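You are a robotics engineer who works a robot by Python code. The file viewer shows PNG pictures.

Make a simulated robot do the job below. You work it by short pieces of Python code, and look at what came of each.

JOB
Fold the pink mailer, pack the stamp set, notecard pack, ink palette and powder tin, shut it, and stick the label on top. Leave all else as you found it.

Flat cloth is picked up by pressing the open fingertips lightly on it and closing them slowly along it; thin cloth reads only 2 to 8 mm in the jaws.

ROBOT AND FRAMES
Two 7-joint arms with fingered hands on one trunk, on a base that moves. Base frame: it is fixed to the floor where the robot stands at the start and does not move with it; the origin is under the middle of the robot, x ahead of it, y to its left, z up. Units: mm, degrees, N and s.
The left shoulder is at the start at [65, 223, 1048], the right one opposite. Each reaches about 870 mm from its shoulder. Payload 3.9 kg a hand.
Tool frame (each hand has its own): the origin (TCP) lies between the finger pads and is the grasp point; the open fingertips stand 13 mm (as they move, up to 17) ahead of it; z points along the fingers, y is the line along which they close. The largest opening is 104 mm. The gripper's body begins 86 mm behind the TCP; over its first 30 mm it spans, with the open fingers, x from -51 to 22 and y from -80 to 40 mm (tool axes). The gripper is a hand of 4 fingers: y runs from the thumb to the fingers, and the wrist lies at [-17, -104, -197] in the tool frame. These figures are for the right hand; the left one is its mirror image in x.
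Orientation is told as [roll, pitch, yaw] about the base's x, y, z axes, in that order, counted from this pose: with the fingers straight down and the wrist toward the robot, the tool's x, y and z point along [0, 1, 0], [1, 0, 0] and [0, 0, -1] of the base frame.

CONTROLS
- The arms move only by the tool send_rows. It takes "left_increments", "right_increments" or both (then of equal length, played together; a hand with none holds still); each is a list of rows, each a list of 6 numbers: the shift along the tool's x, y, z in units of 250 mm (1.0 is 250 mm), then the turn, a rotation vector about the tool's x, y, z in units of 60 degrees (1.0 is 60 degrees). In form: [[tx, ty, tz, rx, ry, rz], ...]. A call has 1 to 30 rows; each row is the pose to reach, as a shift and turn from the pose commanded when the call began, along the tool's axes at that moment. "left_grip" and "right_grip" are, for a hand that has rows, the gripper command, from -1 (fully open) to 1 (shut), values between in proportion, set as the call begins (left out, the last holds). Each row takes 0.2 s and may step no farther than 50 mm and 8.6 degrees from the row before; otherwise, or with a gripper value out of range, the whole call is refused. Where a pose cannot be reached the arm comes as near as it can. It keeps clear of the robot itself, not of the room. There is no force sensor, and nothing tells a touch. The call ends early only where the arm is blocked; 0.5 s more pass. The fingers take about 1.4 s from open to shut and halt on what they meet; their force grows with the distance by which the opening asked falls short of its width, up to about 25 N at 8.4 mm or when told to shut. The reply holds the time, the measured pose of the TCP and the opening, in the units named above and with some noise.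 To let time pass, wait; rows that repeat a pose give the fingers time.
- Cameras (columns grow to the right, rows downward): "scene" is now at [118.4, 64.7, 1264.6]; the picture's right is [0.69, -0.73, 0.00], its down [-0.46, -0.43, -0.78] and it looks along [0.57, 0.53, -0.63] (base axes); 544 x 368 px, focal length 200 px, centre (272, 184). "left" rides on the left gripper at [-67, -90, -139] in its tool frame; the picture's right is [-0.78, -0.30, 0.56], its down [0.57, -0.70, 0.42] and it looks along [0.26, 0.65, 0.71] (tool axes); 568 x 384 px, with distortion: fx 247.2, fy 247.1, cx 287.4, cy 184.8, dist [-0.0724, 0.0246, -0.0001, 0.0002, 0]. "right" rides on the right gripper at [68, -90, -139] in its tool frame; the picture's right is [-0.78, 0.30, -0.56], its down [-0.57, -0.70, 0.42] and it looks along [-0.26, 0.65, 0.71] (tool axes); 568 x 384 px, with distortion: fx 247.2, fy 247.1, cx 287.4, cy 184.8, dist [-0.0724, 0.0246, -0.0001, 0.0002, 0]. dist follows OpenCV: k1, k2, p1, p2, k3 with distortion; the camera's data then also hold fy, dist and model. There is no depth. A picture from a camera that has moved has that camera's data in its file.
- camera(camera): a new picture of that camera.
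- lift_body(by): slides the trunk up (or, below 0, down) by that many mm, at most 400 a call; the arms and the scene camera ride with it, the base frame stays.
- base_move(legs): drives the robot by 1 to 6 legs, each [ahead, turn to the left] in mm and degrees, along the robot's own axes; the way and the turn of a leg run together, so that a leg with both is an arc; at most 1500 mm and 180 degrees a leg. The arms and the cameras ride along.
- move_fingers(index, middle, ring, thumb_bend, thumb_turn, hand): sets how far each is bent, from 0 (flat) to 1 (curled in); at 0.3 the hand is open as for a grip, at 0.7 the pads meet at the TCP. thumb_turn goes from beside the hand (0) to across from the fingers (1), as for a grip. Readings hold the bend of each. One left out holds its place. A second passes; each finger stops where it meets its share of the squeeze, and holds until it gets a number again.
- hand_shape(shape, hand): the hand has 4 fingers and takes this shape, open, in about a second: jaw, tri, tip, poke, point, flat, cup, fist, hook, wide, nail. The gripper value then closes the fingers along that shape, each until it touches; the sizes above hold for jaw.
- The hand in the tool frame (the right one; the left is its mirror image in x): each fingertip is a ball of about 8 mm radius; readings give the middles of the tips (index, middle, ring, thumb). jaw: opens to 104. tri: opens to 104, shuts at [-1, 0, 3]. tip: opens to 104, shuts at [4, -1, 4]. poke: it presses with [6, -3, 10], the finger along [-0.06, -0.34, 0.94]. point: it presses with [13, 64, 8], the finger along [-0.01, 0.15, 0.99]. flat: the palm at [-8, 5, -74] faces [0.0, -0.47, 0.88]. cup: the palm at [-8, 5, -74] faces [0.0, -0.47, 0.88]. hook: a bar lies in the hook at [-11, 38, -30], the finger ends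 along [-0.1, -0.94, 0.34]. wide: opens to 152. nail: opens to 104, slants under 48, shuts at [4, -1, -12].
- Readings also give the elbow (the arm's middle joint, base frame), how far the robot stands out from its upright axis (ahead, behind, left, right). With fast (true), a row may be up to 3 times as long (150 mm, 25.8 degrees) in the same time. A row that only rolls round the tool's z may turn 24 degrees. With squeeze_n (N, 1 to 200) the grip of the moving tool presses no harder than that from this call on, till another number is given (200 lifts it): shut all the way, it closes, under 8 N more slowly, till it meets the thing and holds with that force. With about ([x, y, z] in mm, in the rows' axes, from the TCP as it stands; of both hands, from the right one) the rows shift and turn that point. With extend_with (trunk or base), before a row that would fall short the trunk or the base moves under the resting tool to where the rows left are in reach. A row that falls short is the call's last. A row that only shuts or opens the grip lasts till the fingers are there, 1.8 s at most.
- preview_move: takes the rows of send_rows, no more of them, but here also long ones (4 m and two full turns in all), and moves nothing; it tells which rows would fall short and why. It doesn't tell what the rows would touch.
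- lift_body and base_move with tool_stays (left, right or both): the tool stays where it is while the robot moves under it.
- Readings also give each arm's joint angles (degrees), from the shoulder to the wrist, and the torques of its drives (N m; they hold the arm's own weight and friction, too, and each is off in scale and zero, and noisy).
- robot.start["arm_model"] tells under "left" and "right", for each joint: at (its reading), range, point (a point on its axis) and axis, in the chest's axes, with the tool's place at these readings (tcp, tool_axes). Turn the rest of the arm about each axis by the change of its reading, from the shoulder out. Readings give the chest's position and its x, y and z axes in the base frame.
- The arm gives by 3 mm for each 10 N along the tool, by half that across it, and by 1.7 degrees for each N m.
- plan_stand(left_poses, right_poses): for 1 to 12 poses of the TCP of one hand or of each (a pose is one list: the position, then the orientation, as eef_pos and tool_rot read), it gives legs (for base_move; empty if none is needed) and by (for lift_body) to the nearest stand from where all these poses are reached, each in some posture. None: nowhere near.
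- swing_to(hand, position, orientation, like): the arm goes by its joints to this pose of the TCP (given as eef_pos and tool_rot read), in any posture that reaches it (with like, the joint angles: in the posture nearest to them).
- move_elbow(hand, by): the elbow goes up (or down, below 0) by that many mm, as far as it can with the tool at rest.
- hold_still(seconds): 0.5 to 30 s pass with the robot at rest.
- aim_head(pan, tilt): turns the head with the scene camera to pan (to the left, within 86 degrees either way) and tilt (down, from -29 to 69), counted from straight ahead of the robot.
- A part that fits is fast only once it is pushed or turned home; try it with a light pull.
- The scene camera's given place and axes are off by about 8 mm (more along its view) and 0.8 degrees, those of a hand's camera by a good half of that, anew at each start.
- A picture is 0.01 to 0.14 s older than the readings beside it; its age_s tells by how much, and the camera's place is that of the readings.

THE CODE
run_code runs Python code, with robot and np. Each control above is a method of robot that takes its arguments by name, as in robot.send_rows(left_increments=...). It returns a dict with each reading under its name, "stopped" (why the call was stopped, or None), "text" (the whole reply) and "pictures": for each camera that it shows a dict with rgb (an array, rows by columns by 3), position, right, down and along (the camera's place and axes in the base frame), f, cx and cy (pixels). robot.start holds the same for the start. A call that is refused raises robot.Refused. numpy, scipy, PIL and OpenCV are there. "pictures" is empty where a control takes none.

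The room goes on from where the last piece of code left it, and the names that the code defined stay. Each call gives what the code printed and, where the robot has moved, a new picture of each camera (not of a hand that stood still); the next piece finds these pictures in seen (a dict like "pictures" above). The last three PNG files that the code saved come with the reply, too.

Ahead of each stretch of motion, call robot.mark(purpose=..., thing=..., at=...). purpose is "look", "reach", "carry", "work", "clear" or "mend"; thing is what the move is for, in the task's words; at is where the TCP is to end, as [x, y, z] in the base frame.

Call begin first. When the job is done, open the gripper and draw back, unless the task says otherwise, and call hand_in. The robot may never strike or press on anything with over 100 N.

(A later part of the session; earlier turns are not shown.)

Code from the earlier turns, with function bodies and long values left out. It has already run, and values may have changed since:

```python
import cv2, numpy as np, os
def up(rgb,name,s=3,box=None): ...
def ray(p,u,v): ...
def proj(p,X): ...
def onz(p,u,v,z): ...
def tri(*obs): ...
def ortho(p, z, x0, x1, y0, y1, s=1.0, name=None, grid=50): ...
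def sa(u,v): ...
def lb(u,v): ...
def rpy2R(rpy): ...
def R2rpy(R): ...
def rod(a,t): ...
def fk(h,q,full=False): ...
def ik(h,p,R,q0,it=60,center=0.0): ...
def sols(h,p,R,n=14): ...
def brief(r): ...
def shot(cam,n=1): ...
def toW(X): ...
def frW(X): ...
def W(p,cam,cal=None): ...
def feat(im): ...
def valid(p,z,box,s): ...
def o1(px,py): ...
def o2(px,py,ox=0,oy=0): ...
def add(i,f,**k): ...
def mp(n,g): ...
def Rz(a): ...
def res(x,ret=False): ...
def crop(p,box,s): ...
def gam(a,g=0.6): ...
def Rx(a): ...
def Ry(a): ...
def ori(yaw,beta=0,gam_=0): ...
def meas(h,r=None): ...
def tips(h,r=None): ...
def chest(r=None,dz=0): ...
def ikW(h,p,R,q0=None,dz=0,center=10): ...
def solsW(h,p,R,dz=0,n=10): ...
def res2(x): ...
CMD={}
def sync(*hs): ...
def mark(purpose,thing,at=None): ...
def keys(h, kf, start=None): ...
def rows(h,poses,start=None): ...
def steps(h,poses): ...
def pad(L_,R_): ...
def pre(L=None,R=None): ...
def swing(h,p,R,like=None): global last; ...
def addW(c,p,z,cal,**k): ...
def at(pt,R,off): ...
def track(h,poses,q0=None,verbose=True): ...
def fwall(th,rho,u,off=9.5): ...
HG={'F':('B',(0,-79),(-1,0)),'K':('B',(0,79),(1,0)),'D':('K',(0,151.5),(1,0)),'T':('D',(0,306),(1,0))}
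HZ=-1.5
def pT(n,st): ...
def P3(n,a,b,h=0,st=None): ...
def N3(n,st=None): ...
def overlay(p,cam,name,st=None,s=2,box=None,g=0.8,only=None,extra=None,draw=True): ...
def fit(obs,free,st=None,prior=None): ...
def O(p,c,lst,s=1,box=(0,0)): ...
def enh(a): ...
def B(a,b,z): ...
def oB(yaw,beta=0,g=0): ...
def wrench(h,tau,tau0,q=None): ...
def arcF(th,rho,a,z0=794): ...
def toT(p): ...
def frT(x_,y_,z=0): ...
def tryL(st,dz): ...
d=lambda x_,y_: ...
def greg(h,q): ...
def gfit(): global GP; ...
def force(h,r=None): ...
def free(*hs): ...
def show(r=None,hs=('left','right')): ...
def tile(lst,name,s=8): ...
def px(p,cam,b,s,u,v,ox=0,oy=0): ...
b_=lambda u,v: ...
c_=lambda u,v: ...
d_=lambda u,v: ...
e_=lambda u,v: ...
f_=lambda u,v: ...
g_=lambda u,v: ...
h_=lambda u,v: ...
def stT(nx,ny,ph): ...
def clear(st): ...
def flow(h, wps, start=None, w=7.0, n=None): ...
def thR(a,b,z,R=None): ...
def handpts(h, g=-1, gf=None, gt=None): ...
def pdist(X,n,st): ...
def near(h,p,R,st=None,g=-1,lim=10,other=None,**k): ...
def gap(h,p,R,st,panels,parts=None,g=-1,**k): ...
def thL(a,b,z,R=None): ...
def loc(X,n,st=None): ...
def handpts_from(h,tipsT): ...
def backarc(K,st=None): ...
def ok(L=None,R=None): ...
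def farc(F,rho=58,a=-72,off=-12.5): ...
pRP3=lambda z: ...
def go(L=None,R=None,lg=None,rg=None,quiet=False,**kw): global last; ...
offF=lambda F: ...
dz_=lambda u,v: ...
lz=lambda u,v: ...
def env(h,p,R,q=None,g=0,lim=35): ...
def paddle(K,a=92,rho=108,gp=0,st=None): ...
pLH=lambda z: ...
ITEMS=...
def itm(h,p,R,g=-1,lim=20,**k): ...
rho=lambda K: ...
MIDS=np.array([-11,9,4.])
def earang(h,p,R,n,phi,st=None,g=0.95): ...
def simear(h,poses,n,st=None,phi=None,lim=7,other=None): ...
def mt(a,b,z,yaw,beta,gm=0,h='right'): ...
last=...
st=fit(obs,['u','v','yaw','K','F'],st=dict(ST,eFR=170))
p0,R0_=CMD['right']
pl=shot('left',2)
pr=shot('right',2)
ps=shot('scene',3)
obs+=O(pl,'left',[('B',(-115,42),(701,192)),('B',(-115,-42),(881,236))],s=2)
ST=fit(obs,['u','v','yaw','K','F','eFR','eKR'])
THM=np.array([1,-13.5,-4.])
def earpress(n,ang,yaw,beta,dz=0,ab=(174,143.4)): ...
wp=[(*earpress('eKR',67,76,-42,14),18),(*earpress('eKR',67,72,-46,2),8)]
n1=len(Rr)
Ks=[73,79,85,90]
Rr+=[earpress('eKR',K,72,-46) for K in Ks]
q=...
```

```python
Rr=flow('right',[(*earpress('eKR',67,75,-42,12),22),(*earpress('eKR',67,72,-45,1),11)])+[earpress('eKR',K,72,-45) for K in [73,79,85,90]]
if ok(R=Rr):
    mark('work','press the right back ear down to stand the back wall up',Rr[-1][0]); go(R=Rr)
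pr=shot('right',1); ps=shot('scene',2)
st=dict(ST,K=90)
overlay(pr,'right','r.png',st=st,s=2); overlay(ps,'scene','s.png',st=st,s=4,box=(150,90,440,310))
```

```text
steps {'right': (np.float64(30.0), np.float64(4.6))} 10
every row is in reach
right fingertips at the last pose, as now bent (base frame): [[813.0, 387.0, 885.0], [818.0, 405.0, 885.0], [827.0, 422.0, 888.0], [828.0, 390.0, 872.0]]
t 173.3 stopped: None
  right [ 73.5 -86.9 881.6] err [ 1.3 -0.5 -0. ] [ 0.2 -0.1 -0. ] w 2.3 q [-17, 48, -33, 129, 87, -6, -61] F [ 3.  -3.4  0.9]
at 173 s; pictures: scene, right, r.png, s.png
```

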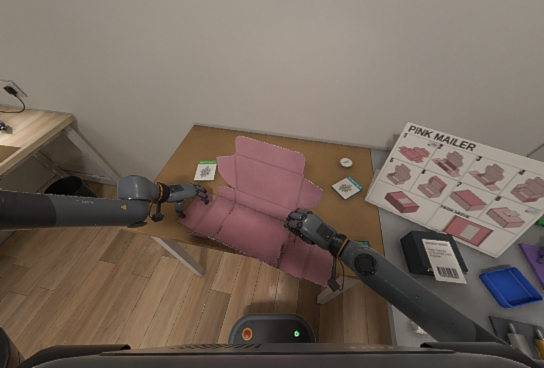

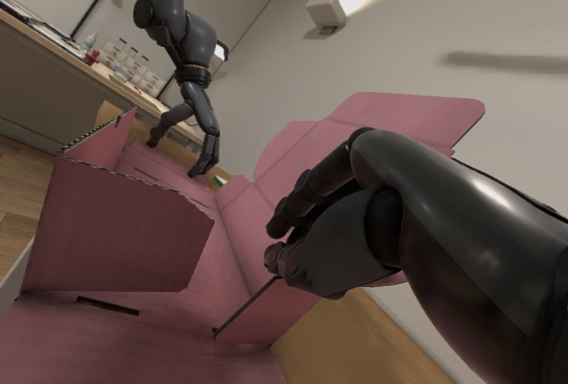

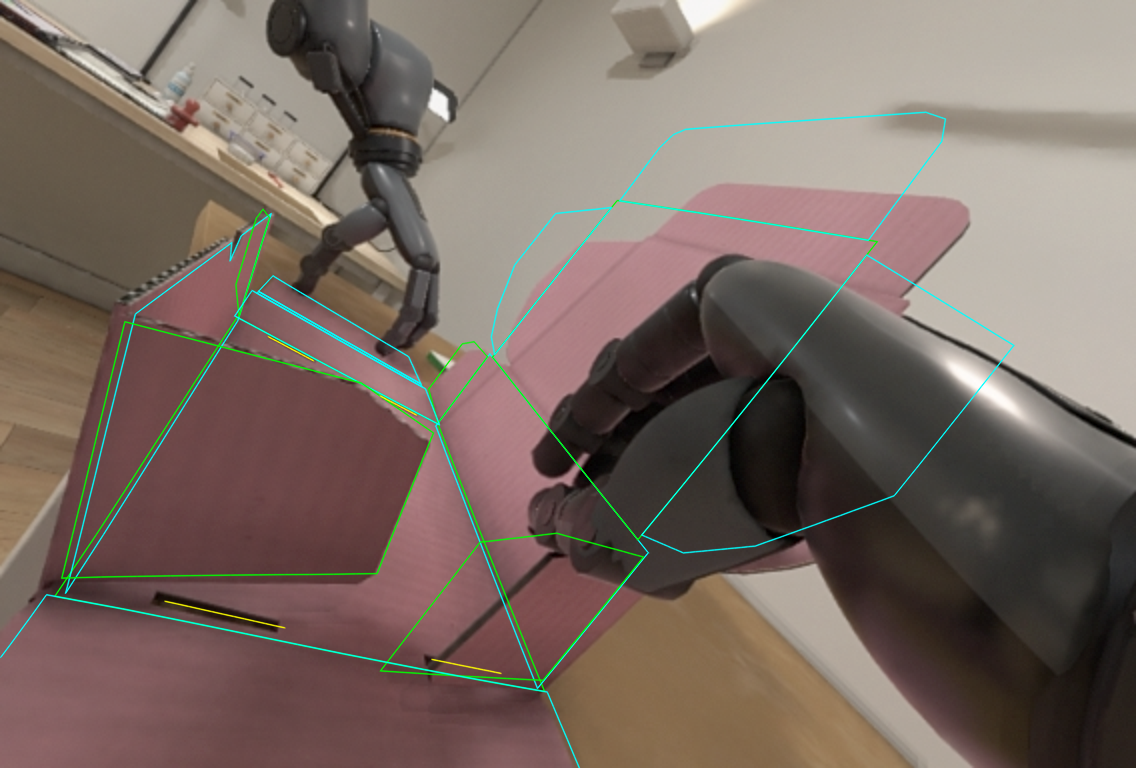

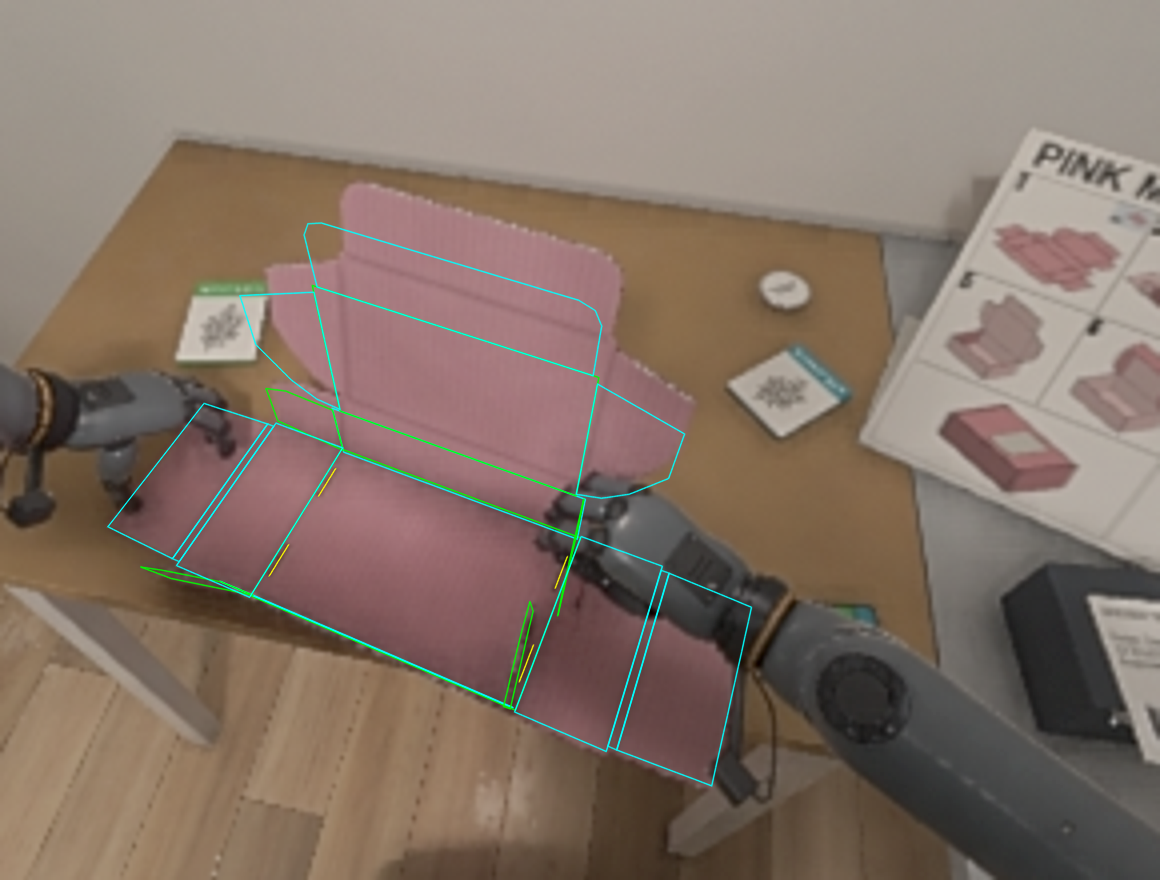

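```python
print(last['left_fingertips'],last['left_opening'] if 'left_opening' in last else [k for k in last])
def tipw(w,h='right'):
    f=1-w/104; bz=4*f*(1-f); m=1 if h=='right' else -1
    return np.array([0,-(8.5+w/2),1+2*f+3.5*bz]),np.array([m*(0.5-2.3*f),8+w/2,3.7+0.4*f+4.2*bz])
gw=lambda w:1-w/52
def sst(th,psi,S='R',**k): return dict(ST,**{'o'+S:th,'s'+S:psi/2,'i'+S:psi/2},**k)
def thumbon(th,psi,r,b,w,beta,yaw=90,gp=0,S='R'):
    m=1 if S=='R' else -1; R=oB(m*yaw,beta); return at(P3('i'+S,m*(201+r),b,-11-gp,sst(th,psi,S)),R,tipw(w)[0]),R
def fingon(th,psi,r,b,w,beta,yaw=90,gp=0,S='R'):
    m=1 if S=='R' else -1; R=oB(m*yaw,beta); return at(P3('i'+S,m*(201+r),b,-11-gp,sst(th,psi,S)),R,tipw(w,'right' if S=='R' else 'left')[1]),R
ST.update(K=80,eKR=80)
LH2=oB(-52,0); pL2=lambda z:B(-55,-5,z)
print(solsW('left',pL2(810),LH2))
print(near('left',pL2(816),LH2,g=-0.4,lim=25))
q=np.array(last['right_joint angles'])
def chk(nm,pose,st,w):
    global q
    p,R=pose; q=track('right',[(p,R)]*3,q,verbose=False)
    print(nm,loc(p,'B').round().astype(int),q.round().astype(int).tolist(),near('right',p,R,st=st,g=gw(w),lim=7,other=(pL2(816),LH2,-0.4)),env('right',p,R,q,g=gw(w)),itm('right',p,R,g=gw(w)))
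chk('out',thumbon(0,0,95,-58,48,-58,78,10),sst(0,0),48)
chk('in',thumbon(0,0,55,-58,48,-58,78,9),sst(0,0),48)
for th,r,b,be,yw in [(10,55,-57,-58,78),(25,52,-48,-56,80),(45,46,-30,-54,84),(65,40,-16,-52,88),(85,36,-10,-50,90)]:
    chk(f'th{th}',thumbon(th,th/12,r,b,48,be,yw),sst(th,th/12),48)
for th,psi,be in [(95,15,-48),(98,30,-46),(96,50,-43),(93,72,-40)]: chk(f'psi{psi}',thumbon(th,psi,35,-10,48,be),sst(th,psi),48)
chk('shut',thumbon(93,72,35,-10,3,-40),sst(93,72),3)
chk('roll',fingon(93,75,53,-10,3,3),sst(93,75),3)
for th,psi,w,be in [(92,78,35,3),(92,85,62,3),(91,100,62,3),(90,120,52,3),(90,140,40,3),(90,160,26,3),(90,178,11,3)]:
    chk(f'psi{psi}',fingon(th,psi,50,-10,w,be),sst(th,psi),w)
```

```text
[[-11.6, 44.6, 4.1], [10.9, 42.5, 2.8], [33.1, 43.6, 0.4], [-0.1, -46.7, 1.5]] ['stopped', 'text', 't', 'left_eef_pos', 'left_tool_rot', 'left_gripper_width', 'left_shape', 'left_bend', 'left_fingertips', 'left_joint angles', 'left_joint torques', 'left_elbow', 'right_eef_pos', 'right_tool_rot', 'right_gripper_width', 'right_shape', 'right_bend', 'right_fingertips', 'right_joint angles', 'right_joint torques', 'right_elbow', "right joints allow a turn about the tool's z of", 'trunk travel left (down, up)', 'robot x, y, heading', 'stands out', 'chest position', 'chest axes', 'head pan, tilt', 'pictures']
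[([9, 45, -38, 114, 60, -59, -34], [-397, -347, 1047]), ([75, 62, -125, 108, 10, 3, 55], [-402, -186, 1260]), ([97, 45, -138, 98, -140, -13, -131], [-306, -131, 1326]), ([46, 66, -83, 116, 69, -27, -16], [-439, -246, 1185]), ([30, 60, -61, 94, -86, 38, 125], [-433, -276, 1130])]
idx/B+:1 mid/B+:1 rng/B+:4 th/B+:3 thP/B+:22 rng/K+:23 rngP/K+:23 th/oL+:24 idx/table:4 mid/table:4 rng/table:7 th/table:6 thP/table:25
out [284 -55  10] [-42, 23, 4, 105, 132, -71, -118]   
in [244 -55  10] [-42, 18, 1, 108, 126, -68, -116] th/iR-:0 thP/iR-:-1  
th10 [243 -54  44] [-45, 18, 3, 115, 125, -67, -111] th/iR-:-4 thP/iR-:-3  
th25 [231 -46  78] [-45, 20, 3, 124, 121, -63, -103] th/iR-:-1 thP/iR-:-0  
th45 [200 -28 114] [-41, 24, 1, 130, 115, -58, -92] th/iR-:1 thP/iR-:7  
th65 [161 -16 136] [-33, 27, -4, 133, 107, -53, -82] th/iR-:2  
th85 [118 -10 144] [-25, 29, -12, 133, 98, -48, -73] th/iR-:3  
psi15 [ 91 -10 143] [-21, 29, -18, 133, 90, -44, -66] th/iR-:3  
psi30 [ 74 -10 139] [-18, 29, -22, 133, 83, -41, -61] th/iR-:3  
psi50 [ 65 -10 132] [-16, 29, -25, 133, 76, -41, -55] th/iR-:3  
psi72 [ 59 -10 121] [-15, 29, -27, 132, 70, -41, -51] th/iR-:3  
shut [ 75 -10 105] [-16, 31, -26, 130, 75, -40, -56] th/iR-:0  
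roll [ 71 -12 103] [7, 24, -43, 130, 31, -82, -9] idx/iR-:1 mid/iR-:1 rng/iR-:3 th/iR-:7  
psi78 [ 90 -11 105] [5, 28, -41, 133, 33, -82, -10] idx/iR-:4 mid/iR-:4 rng/iR-:7  
psi85 [102 -10 100] [4, 30, -41, 134, 33, -80, -10] idx/iR-:4 mid/iR-:4  
psi100 [101 -10  87] [3, 31, -42, 132, 33, -78, -11] idx/iR-:4 mid/iR-:4  
psi120 [ 99 -11  69] [3, 31, -43, 130, 32, -75, -11] th/oR-:4 th/sR-:5 idx/iR-:4 mid/iR-:4 rng/iR-:6  
psi140 [102 -11  52] [2, 32, -44, 128, 32, -72, -12] th/oR-:1 thP/oR-:3 th/sR-:5 thP/sR-:4 idx/iR-:3 mid/iR-:3 rng/iR-:5  
psi160 [108 -11  38] [1, 33, -44, 127, 32, -69, -13] th/oR-:-0 thP/oR-:4 thP/sR-:6 idx/iR-:1 mid/iR-:1 rng/iR-:2  
psi178 [115 -12  29] [0, 34, -44, 127, 32, -68, -14] idx/eFR+:-2 mid/eFR+:1 th/oR-:-0 thP/oR-:6 idx/iR-:0 mid/iR-:0 rng/iR-:0
at 173 s; pictures: none, as the robot has not moved
```

```python
ps=shot('scene',3); up(ps['rgb'],'s.png',s=5,box=(330,200,544,368))
q_=W(ps,'scene')
for uv in [(385,250),(386,285),(390,320),(395,345)]: print(uv,onz(q_,*uv,800).round())
c,A=chest()
for nm,pose in [('out',thumbon(0,0,95,-58,48,-58,78,10)),('out2',thumbon(0,0,92,-58,24,-50,70,10))]:
    p,R=pose; qq,e=ikW('right',p,R); print(nm,p.round(),(p+R@[-17,-104,-197]).round(),(p+R@[75,-110,-160]).round(),qq.round(),(A@fk('right',qq,True)[2][3]+c).round())
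```

```text
(385, 250) [ 388. -140.  800.]
(386, 285) [ 353. -244.  800.]
(390, 320) [ 332. -330.  800.]
(395, 345) [ 324. -382.  800.]
out [ 195. -232.  813.] [ 385. -348.  829.] [ 308. -406.  804.] [ -42.    9.   13.  106.  119.  -81. -111.] [ 264. -611. 1029.]
out2 [ 195. -231.  801.] [ 364. -370.  848.] [ 283. -419.  820.] [ -48.    7.   10.  114.  113.  -69. -110.] [ 247. -636. 1047.]
at 173 s; pictures: s.png
```

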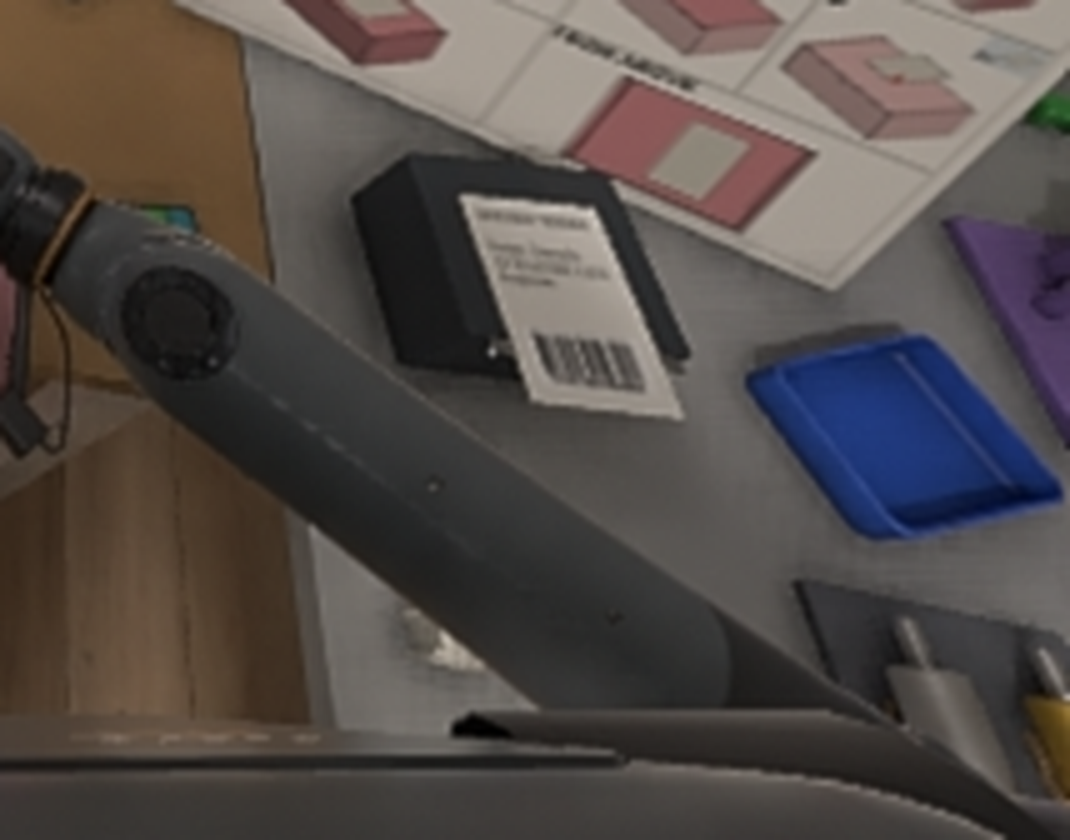

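```python
ITEMS['white']=(np.array([(360,-330),(470,-330),(470,-400),(360,-400)],float),830)
def greyc(h,p,R,q,g):
    N,Pn,Rd=handpts(h,g); X=p+Pn@R.T; c,A=chest(); pts=fk(h,q,True)[2]; el=A@pts[3]+c; wr=A@pts[5]+c
    X=np.vstack([X,np.linspace(wr,el,8)]); Rd=np.r_[Rd,[48]*8]
    e=X[:,0]-(388+(X[:,1]+140)*0.256); d=np.hypot(np.minimum(e,0),np.maximum(X[:,2]-800,0))-Rd
    return f'grey:{d.min():.0f}' if d.min()<45 else ''
def chkpath(h,poses,st=None,g=-1,lim=9,other=None,q=None,every=1):
    q=np.array(last[h+'_joint angles']) if q is None else q
    for i,(p,R) in enumerate(poses):
        q=track(h,[(p,R)],q,verbose=False); s_=st[i] if isinstance(st,list) else st; g_=g[i] if isinstance(g,(list,np.ndarray)) else g
        o_=other[min(i,len(other)-1)] if isinstance(other,list) else other
        if i%every==0 or i==len(poses)-1: print(i,loc(p,'B').round().astype(int),q.round().astype(int).tolist(),near(h,p,R,st=s_,g=g_,lim=lim,other=o_),env(h,p,R,q,g=g_),itm(h,p,R,g=g_,lim=15),greyc(h,p,R,q,g_) if h=='right' else '')
    return q
pr0,Rr0=CMD['right']; pl0,Rl0=CMD['left']
hookA=thumbon(0,0,92,-58,64,-40,68,14)
Rr=flow('right',[(pr0+[2,0,26],Rr0,13),(at(B(200,-20,880),oB(70,-42),tipw(64)[0]),oB(70,-42),30),(at(B(292,-56,830),hookA[1],tipw(64)[0]),hookA[1],28),(*hookA,18)])
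L=flow('left',[(pl0+[2,0,22],Rl0,11),(B(-150,-8,838),oB(-38,0),30),(pL2(832),LH2,28),(pL2(819),LH2,8),(pL2(806),LH2,5)])
chkpath('right',Rr,g=list(np.minimum(1,np.maximum(gw(64),1-0.28*np.arange(len(Rr))))),lim=12)
chkpath('left',L,g=-0.4,lim=14)
ok(L=L,R=Rr)
```

```text
0 [113  28  90] [-20, 46, -32, 131, 76, -8, -52] th/eKR+:7 thP/eKR-:11   
1 [114  28 100] [-21, 44, -30, 132, 73, -11, -50] th/eKR+:10   
2 [115  28 105] [-22, 44, -29, 133, 72, -11, -48] th/eKR+:9   
3 [126  21 106] [-25, 44, -28, 135, 69, -12, -47]    
4 [150   4 108] [-30, 49, -27, 139, 71, -9, -48]    
5 [175 -11 108] [-33, 60, -28, 142, 74, 0, -48]    
6 [201 -22 103] [-35, 69, -32, 142, 61, 10, -35]    
7 [231 -33  90] [-36, 77, -36, 141, 59, 21, -32]    
8 [256 -42  73] [-36, 81, -40, 138, 55, 27, -29]    
9 [266 -46  57] [-35, 80, -43, 135, 54, 30, -28]    
10 [267 -47  41] [-32, 78, -46, 132, 52, 30, -27]    
11 [267 -47  24] [-29, 76, -50, 128, 50, 31, -26]    
12 [267 -48   5] [-27, 73, -53, 124, 48, 32, -25]    grey:43
0 [-243   -8   10] [70, 77, -120, 103, 44, 3, 33] idx/sL+:8 idx/iL+:-2 mid/iL+:-2 rng/iL+:1 th/iL+:0 idx/table:1 mid/table:1 rng/table:4 th/table:3   
1 [-243   -7   17] [72, 78, -122, 104, 44, 3, 34] idx/sL+:12 idx/iL+:6 mid/iL+:6 rng/iL+:9 th/iL+:8 idx/table:9 mid/table:9 rng/table:12 th/table:11   
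2 [-242   -7   23] [73, 78, -123, 105, 44, 3, 35] idx/iL+:11 mid/iL+:11 th/iL+:13   
3 [-231   -7   27] [78, 77, -129, 105, 43, 6, 35]    
4 [-207   -7   31] [79, 77, -129, 108, 41, 5, 35]    
5 [-177   -8   34] [79, 76, -128, 111, 40, 3, 34]    
6 [-150   -8   35] [80, 74, -127, 113, 39, 1, 33]    
7 [-122   -7   35] [79, 73, -126, 115, 38, 0, 33]    
8 [-91  -6  33] [78, 70, -124, 116, 37, -3, 32]    
9 [-66  -5  31] [78, 67, -124, 117, 37, -4, 31]    
10 [-55  -5  29] [81, 64, -127, 116, 38, -2, 30]    
11 [-55  -5  23] [79, 64, -126, 115, 38, -2, 29] idx/B+:12 mid/B+:12 th/B+:14   
12 [-55  -5  16] [78, 63, -125, 114, 38, -2, 28] idx/B+:4 mid/B+:4 rng/B+:7 th/B+:6 idx/table:7 mid/table:7 rng/table:10 th/table:9   
13 [-55  -5  11] [77, 63, -124, 113, 38, -2, 28] idx/B+:-1 mid/B+:-1 rng/B+:2 th/B+:1 idx/table:2 mid/table:2 rng/table:5 th/table:4   
14 [-55  -5   6] [76, 63, -123, 113, 38, -2, 27] idx/B+:-5 mid/B+:-5 rng/B+:-2 th/B+:-3 idx/table:-2 mid/table:-2 rng/table:1 th/table:-0   
15 [-55  -5   3] [75, 63, -123, 112, 38, -2, 27] idx/B+:-8 mid/B+:-8 rng/B+:-6 th/B+:-7 thP/B+:12 idx/table:-6 mid/table:-6 rng/table:-3 th/table:-4   
steps {'left': (np.float64(31.2), np.float64(3.6)), 'right': (np.float64(34.3), np.float64(1.2))} 16
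every row is in reach
left fingertips at the last pose, as now bent (base frame): [[699.0, 376.0, 802.0], [684.0, 392.0, 803.0], [671.0, 410.0, 806.0], [621.0, 327.0, 804.0]]
right fingertips at the last pose, as now bent (base frame): [[967.0, 314.0, 811.0], [974.0, 331.0, 811.0], [983.0, 348.0, 814.0], [983.0, 316.0, 800.0]]
at 173 s; pictures: scene
```

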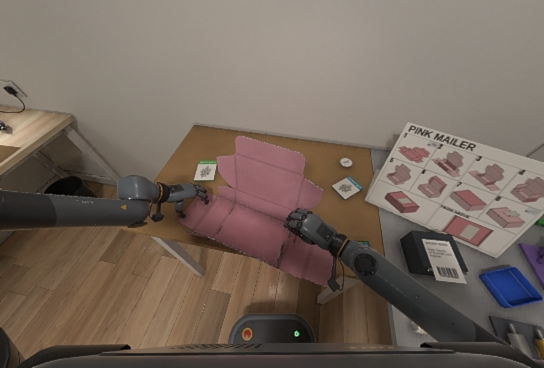

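```python
Rr=flow('right',[(pr0+[2,0,24],Rr0,12),(at(B(205,0,862),oB(78,-42),tipw(64)[0]),oB(78,-42),30),(at(B(294,-54,826),oB(72,-40),tipw(64)[0]),oB(72,-40),28),(*hookA,18)])
chkpath('right',Rr,g=list(np.minimum(1,np.maximum(gw(64),1.8-0.28*np.arange(len(Rr))))),lim=12)
if ok(L=L,R=Rr):
    mark('reach','right side flap of the mailer; left hand to its base',Rr[-1][0])
    go(L=L[:3],R=Rr[:3],quiet=True); go(L=L[3:],R=Rr[3:],rg=gw(64))
print(last['right_fingertips'],last['left_fingertips'])
pl=shot('left',2); pr=shot('right',2); ps=shot('scene',3)
overlay(pl,'left','l.png',s=2); overlay(pr,'right','r.png',s=2); overlay(ps,'scene','s.png',s=4,box=(150,90,440,310))
```

```text
0 [113  28  91] [-20, 45, -32, 131, 76, -8, -52] th/eKR+:8 thP/eKR-:11   
1 [114  28 100] [-21, 44, -30, 132, 73, -10, -50]    
2 [115  28 103] [-21, 44, -30, 133, 72, -11, -49]    
3 [127  25 101] [-19, 53, -31, 134, 83, -7, -54]    
4 [153  16  96] [-25, 52, -22, 134, 103, -16, -72]    
5 [179   6  90] [-31, 50, -15, 134, 109, -24, -79]    
6 [205  -8  83] [-38, 48, -10, 134, 113, -27, -85]    
7 [234 -24  74] [-45, 45, -5, 134, 117, -32, -92]    
8 [258 -39  64] [-51, 41, -1, 133, 119, -36, -97]    
9 [268 -45  53] [-53, 39, -1, 132, 119, -37, -99]    
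10 [268 -46  39] [-52, 36, -2, 130, 119, -37, -101]    
11 [268 -47  23] [-52, 34, -3, 127, 118, -38, -103]    
12 [267 -48   5] [-51, 31, -4, 124, 118, -39, -106]    grey:43
steps {'left': (np.float64(31.2), np.float64(3.6)), 'right': (np.float64(34.5), np.float64(2.2))} 16
every row is in reach
left fingertips at the last pose, as now bent (base frame): [[699.0, 376.0, 802.0], [684.0, 392.0, 803.0], [671.0, 410.0, 806.0], [621.0, 327.0, 804.0]]
right fingertips at the last pose, as now bent (base frame): [[967.0, 314.0, 811.0], [974.0, 331.0, 811.0], [983.0, 348.0, 814.0], [983.0, 316.0, 800.0]]
t 178.8 stopped: None
  left [-91.1 -49.  814.8] err [ 3.5 -0.8  8.8] [ 0.2 -0.5  0.2] w 71.3 q [76, 63, -123, 114, 36, -3, 29] F [  2.2   0.5 -19.5]
  right [ 184.8 -218.4  809.6] err [ 2.  -0.6  1.7] [ 0.  -0.2  0.2] w 65.6 q [-50, 34, -4, 124, 122, -37, -108] F [ 0.3 -0.   0.3]
[[10.8, 38.9, 3.7], [-10.8, 39.0, 4.0], [-32.5, 40.0, 0.2], [0.0, -40.9, 3.1]] [[-11.6, 44.6, 4.1], [10.3, 41.5, 3.1], [33.1, 43.6, 0.4], [0.4, -45.8, 3.8]]
at 179 s; pictures: scene, right, left, l.png, r.png, s.png
```

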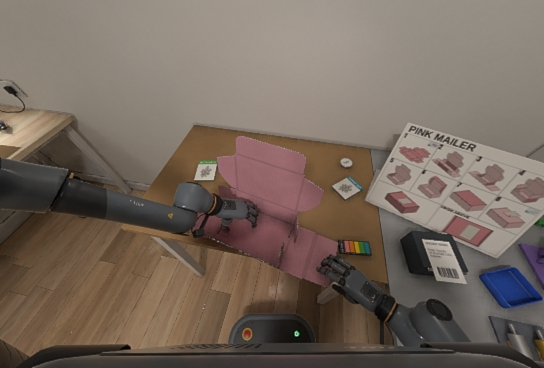

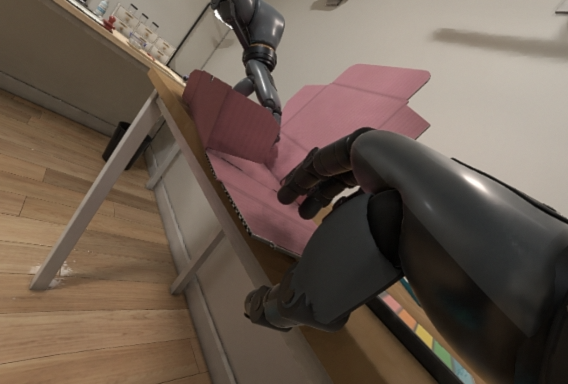

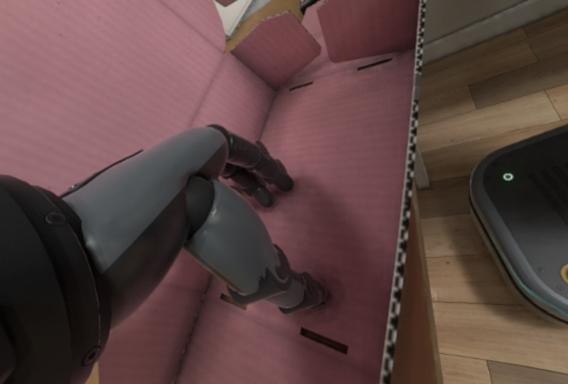

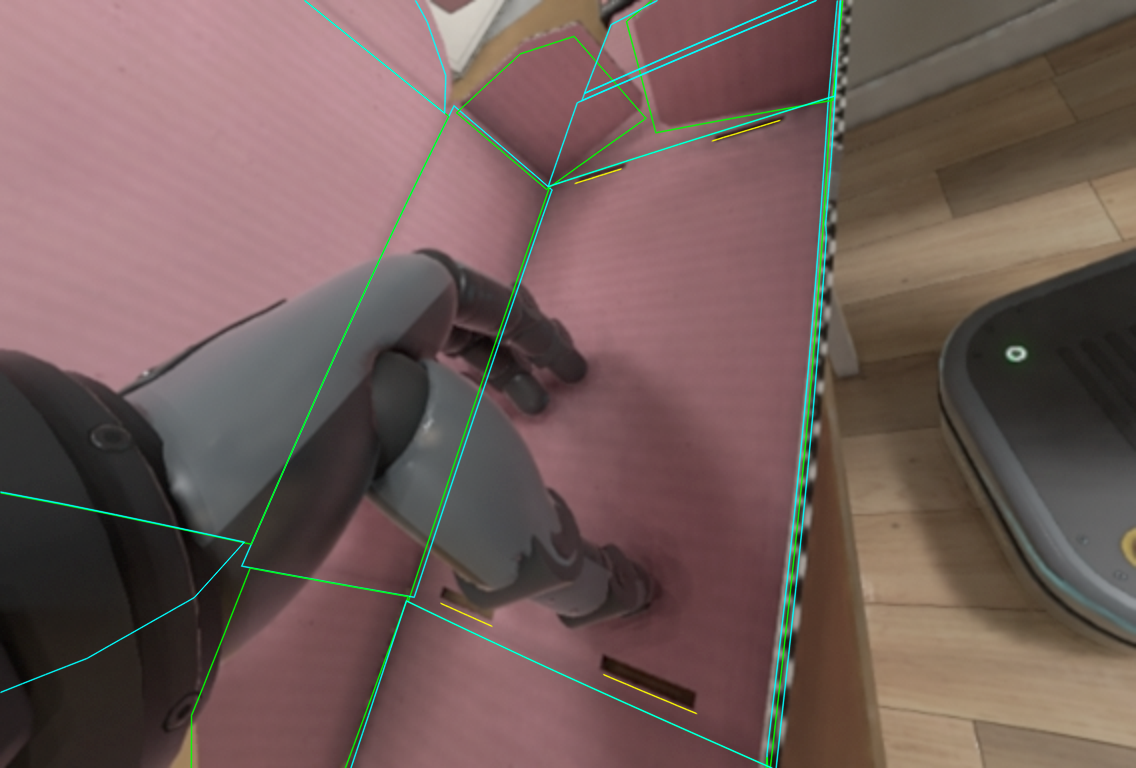

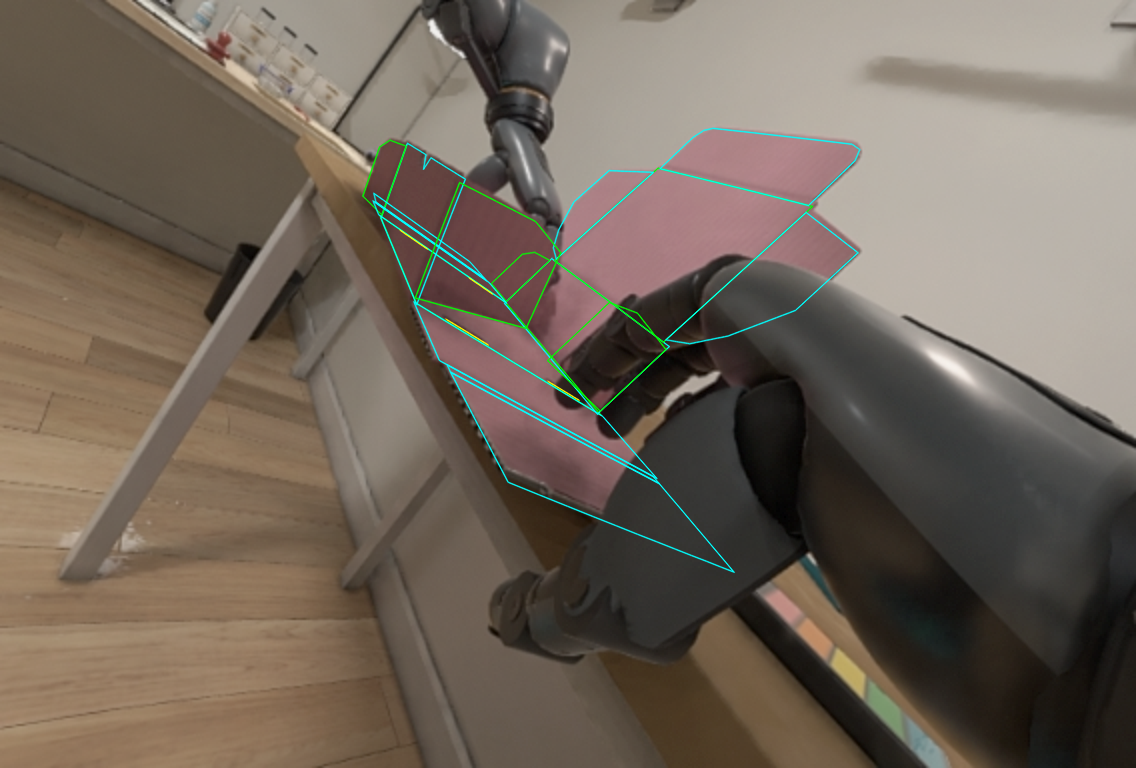

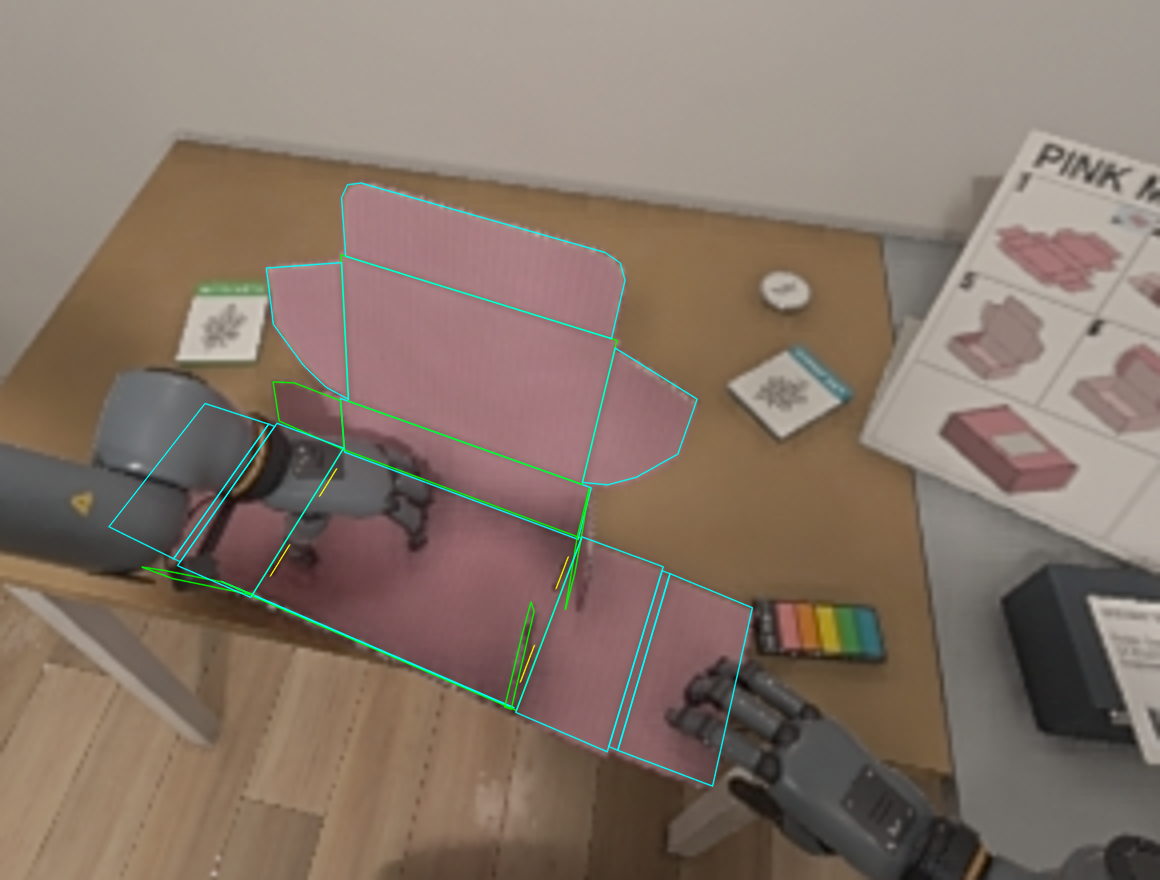

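```python
def tipw(w,h='right'):
    f=1-w/104; m=1 if h=='right' else -1
    return np.array([0,-(8.5+w/2),np.interp(w,[0,64,104],[3,3.1,0.9])]),np.array([m*(0.5-2.3*f),7.5+w/2,3.9])
ST.update(K=80,eKR=70)
kf=[(2,*thumbon(0,0,72,-58,64,-40,68,13)),(4,*thumbon(4,0,58,-58,64,-40,68,7))]
for i,(th,r,b,be,yw) in enumerate([(10,57,-57,-41,69),(17,56,-55,-42,71),(25,54,-50,-43,73),(33,51,-43,-44,76),(41,48,-35,-45,79),(49,45,-27,-46,82),(57,42,-20,-46,85),(65,39,-14,-46,87),(73,37,-11,-46,89),(80,36,-10,-46,90),(86,35,-10,-46,90)]):
    kf.append((5+i,*thumbon(th,th/12,r,b,64,be,yw,max(0,3-i*0.7))))
Rr=keys('right',kf)
ths=[0,0,1,4,10,17,25,33,41,49,57,65,73,80,86]
chkpath('right',Rr,st=[sst(t,t/12,eKR=90) for t in ths],g=gw(64),lim=8,other=(*meas('left'),-0.4))
if ok(R=Rr):
    mark('work','raise the right side wall of the mailer',Rr[-1][0]); go(R=Rr); show(hs=('left',))
    st=sst(86,7,eKR=88)
    pl=shot('left',2); pr=shot('right',2); ps=shot('scene',3)
    overlay(pl,'left','l.png',st=st,s=2); overlay(pr,'right','r.png',st=st,s=2); overlay(ps,'scene','s.png',st=st,s=4,box=(150,90,440,310))
```

```text
0 [256 -47   4] [-49, 33, -6, 124, 120, -35, -107]    grey:43
1 [246 -47   4] [-48, 33, -8, 124, 118, -34, -106] th/iR-:5 thP/iR-:5   grey:44
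2 [238 -47   9] [-48, 33, -9, 126, 116, -32, -104] th/iR-:-2 thP/iR-:-3   
3 [233 -47  20] [-49, 34, -9, 128, 115, -31, -102] th/iR-:-8 thP/iR-:-9   
4 [232 -47  40] [-50, 36, -8, 131, 115, -31, -100] th/iR-:-8 thP/iR-:-8   
5 [228 -46  58] [-50, 37, -7, 134, 115, -32, -98] th/iR-:-7 thP/iR-:-7   
6 [220 -42  77] [-49, 39, -6, 136, 115, -32, -95] th/iR-:-5 thP/iR-:-6   
7 [209 -36  94] [-46, 41, -6, 137, 114, -33, -91] th/iR-:-3 thP/iR-:-4   
8 [196 -30 109] [-42, 43, -6, 138, 113, -34, -87] th/iR-:0 thP/iR-:-1   
9 [182 -23 121] [-38, 44, -7, 138, 113, -35, -84] th/iR-:0 thP/iR-:3   
10 [166 -18 130] [-33, 46, -10, 137, 111, -35, -80] th/iR-:0 thP/iR-:6   
11 [150 -13 137] [-28, 47, -12, 137, 109, -34, -76] th/iR-:0   
12 [134 -10 142] [-23, 47, -15, 136, 107, -33, -72] th/iR-:1   
13 [119 -10 145] [-20, 48, -18, 136, 104, -32, -69] th/iR-:1   
14 [107 -10 146] [-18, 47, -21, 136, 101, -30, -66] th/iR-:1   
steps {'right': (np.float64(21.1), np.float64(3.2))} 15
every row is in reach
right fingertips at the last pose, as now bent (base frame): [[788.0, 343.0, 974.0], [788.0, 364.0, 974.0], [790.0, 386.0, 978.0], [844.0, 354.0, 917.0]]
t 183.1 stopped: None
  right [  53.5 -118.9  951.1] err [ 2.2 -0.5  2. ] [ 0.  -0.2 -0.1] w 65.2 q [-15, 54, -24, 136, 106, -25, -68] F [ 0.1 -0.5 -0. ]
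t 183.1 stopped: None
  left [-91.6 -48.8 815.1] err [ 3.  -0.6  9.1] [ 0.3 -0.5  0.3] w 73.8 q [75, 64, -122, 114, 36, -3, 29] F [  4.5   1.1 -21.3]
at 183 s; pictures: scene, right, l.png, r.png, s.png
```

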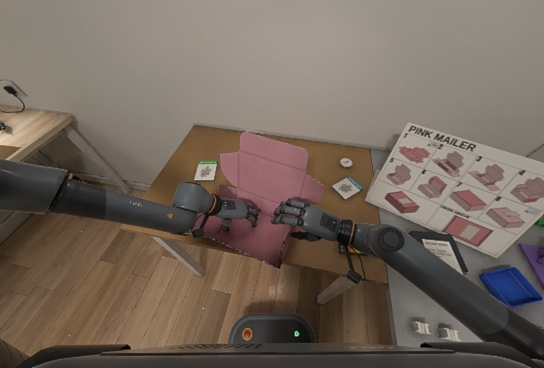

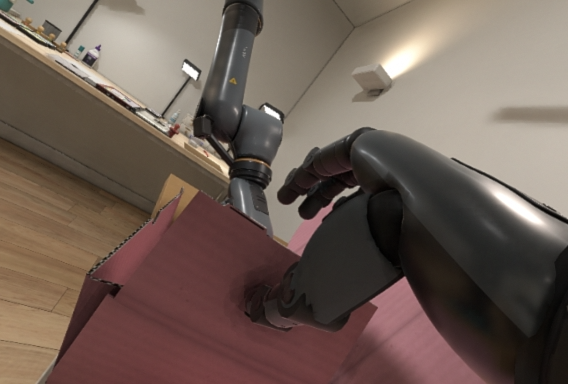

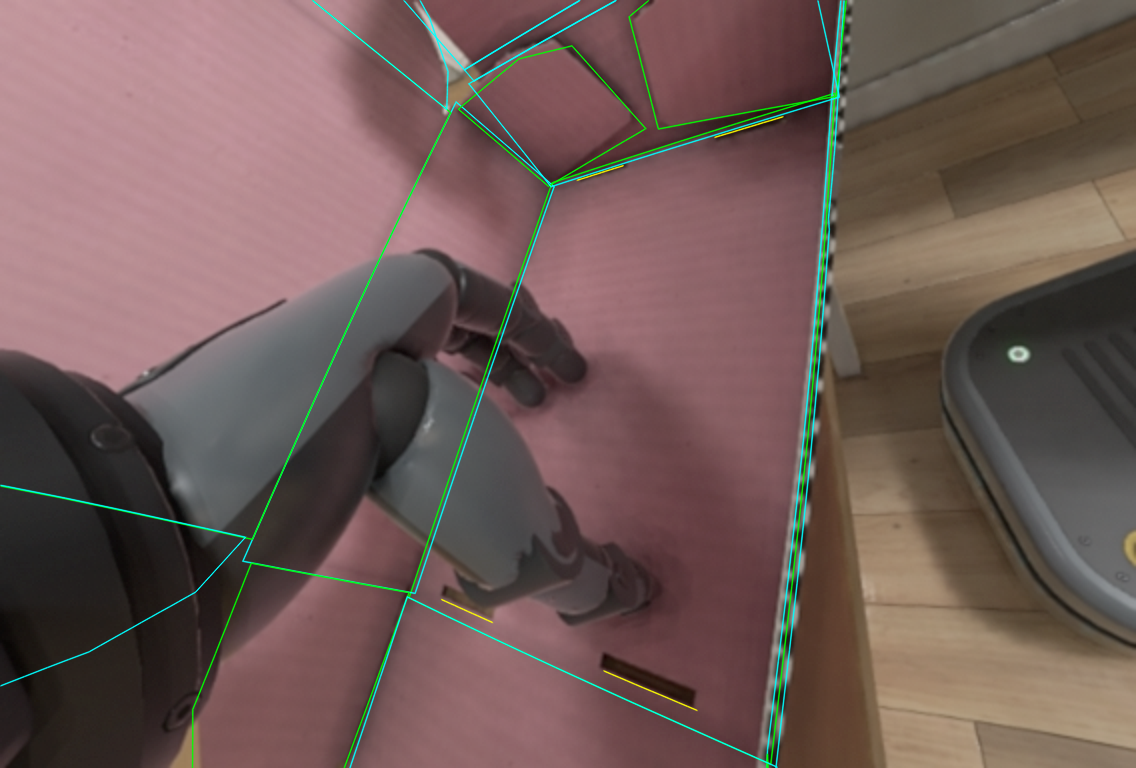

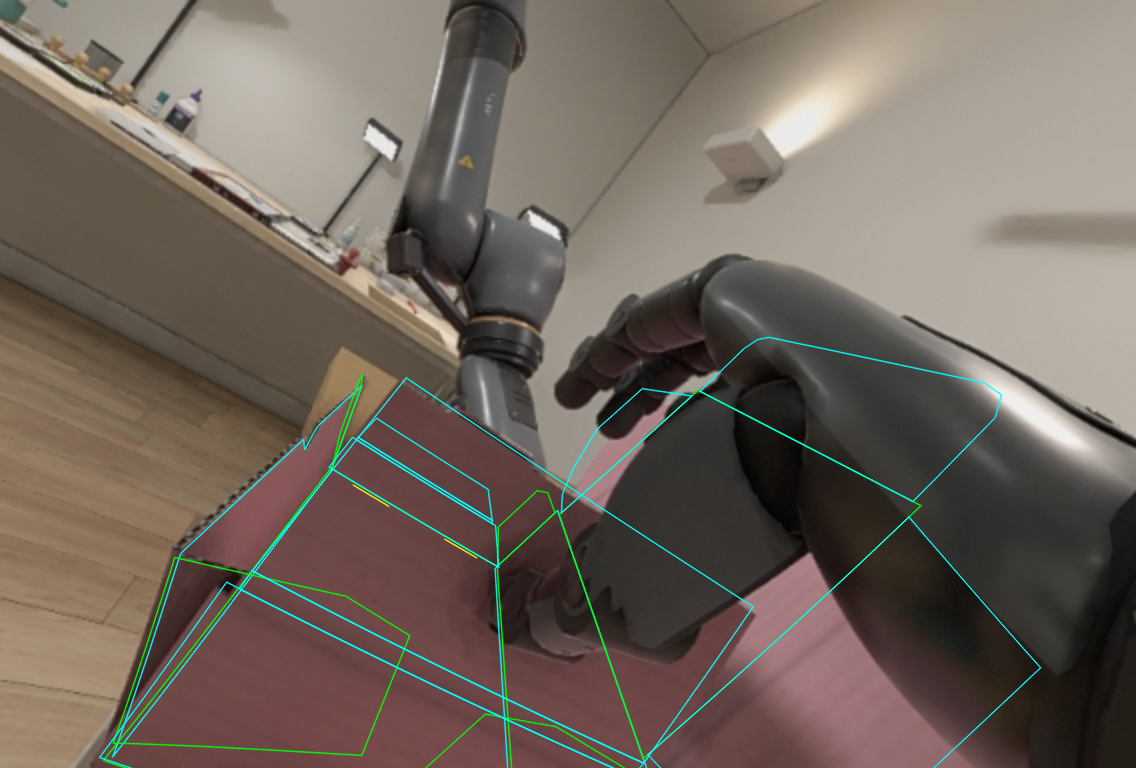

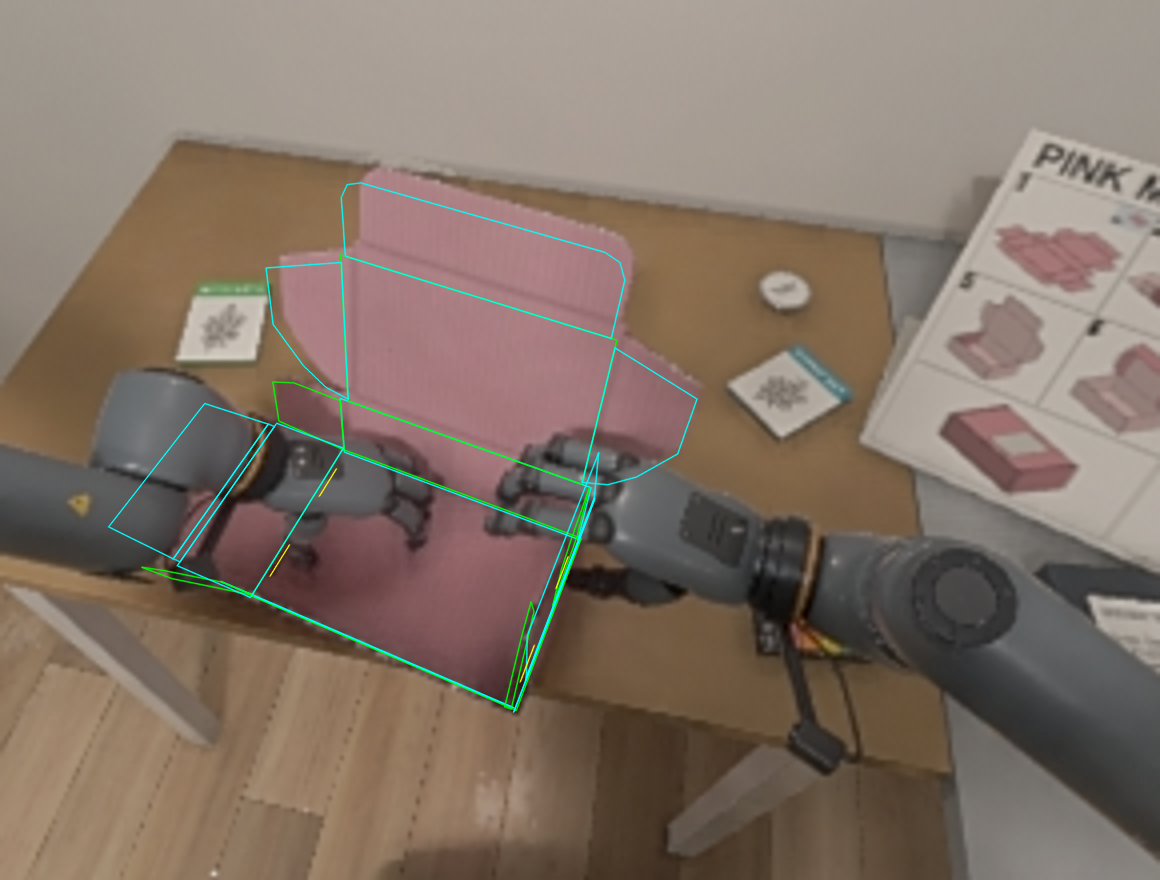

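```python
ST.update(K=75,eKR=88)
Rr=[thumbon(th,psi,35,-10,64,be,90) for th,psi,be in [(90,11,-46),(93,18,-45),(95,28,-45),(95.5,40,-44)]]
if ok(R=Rr):
    mark('work','fold the right inner wall over',Rr[-1][0]); go(R=Rr); show(hs=('left',))
    st=sst(95.5,40,eKR=98,eFR=100)
    pl=shot('left',2); pr=shot('right',2); ps=shot('scene',3)
    overlay(pl,'left','l.png',st=st,s=2); overlay(pr,'right','r.png',st=st,s=2); overlay(ps,'scene','s.png',st=st,s=6,box=(220,150,380,290))
```

```text
steps {'right': (np.float64(11.5), np.float64(1.0))} 4
every row is in reach
right fingertips at the last pose, as now bent (base frame): [[745.0, 343.0, 967.0], [745.0, 364.0, 967.0], [747.0, 386.0, 971.0], [802.0, 353.0, 913.0]]
t 184.4 stopped: None
  right [  15.4 -100.4  944. ] err [2.7 0.8 0.9] [ 0.  -0.5 -0. ] w 63.5 q [-2, 55, -39, 135, 84, -15, -48] F [-0.8  0.3 -0.4]
t 184.4 stopped: None
  left [-89.8 -47.4 814.8] err [4.8 0.8 8.8] [ 0.5 -0.6  0.2] w 74.0 q [75, 64, -122, 114, 36, -3, 29] F [  3.3   0.4 -21.5]
at 185 s; pictures: scene, right, l.png, r.png, s.png
```

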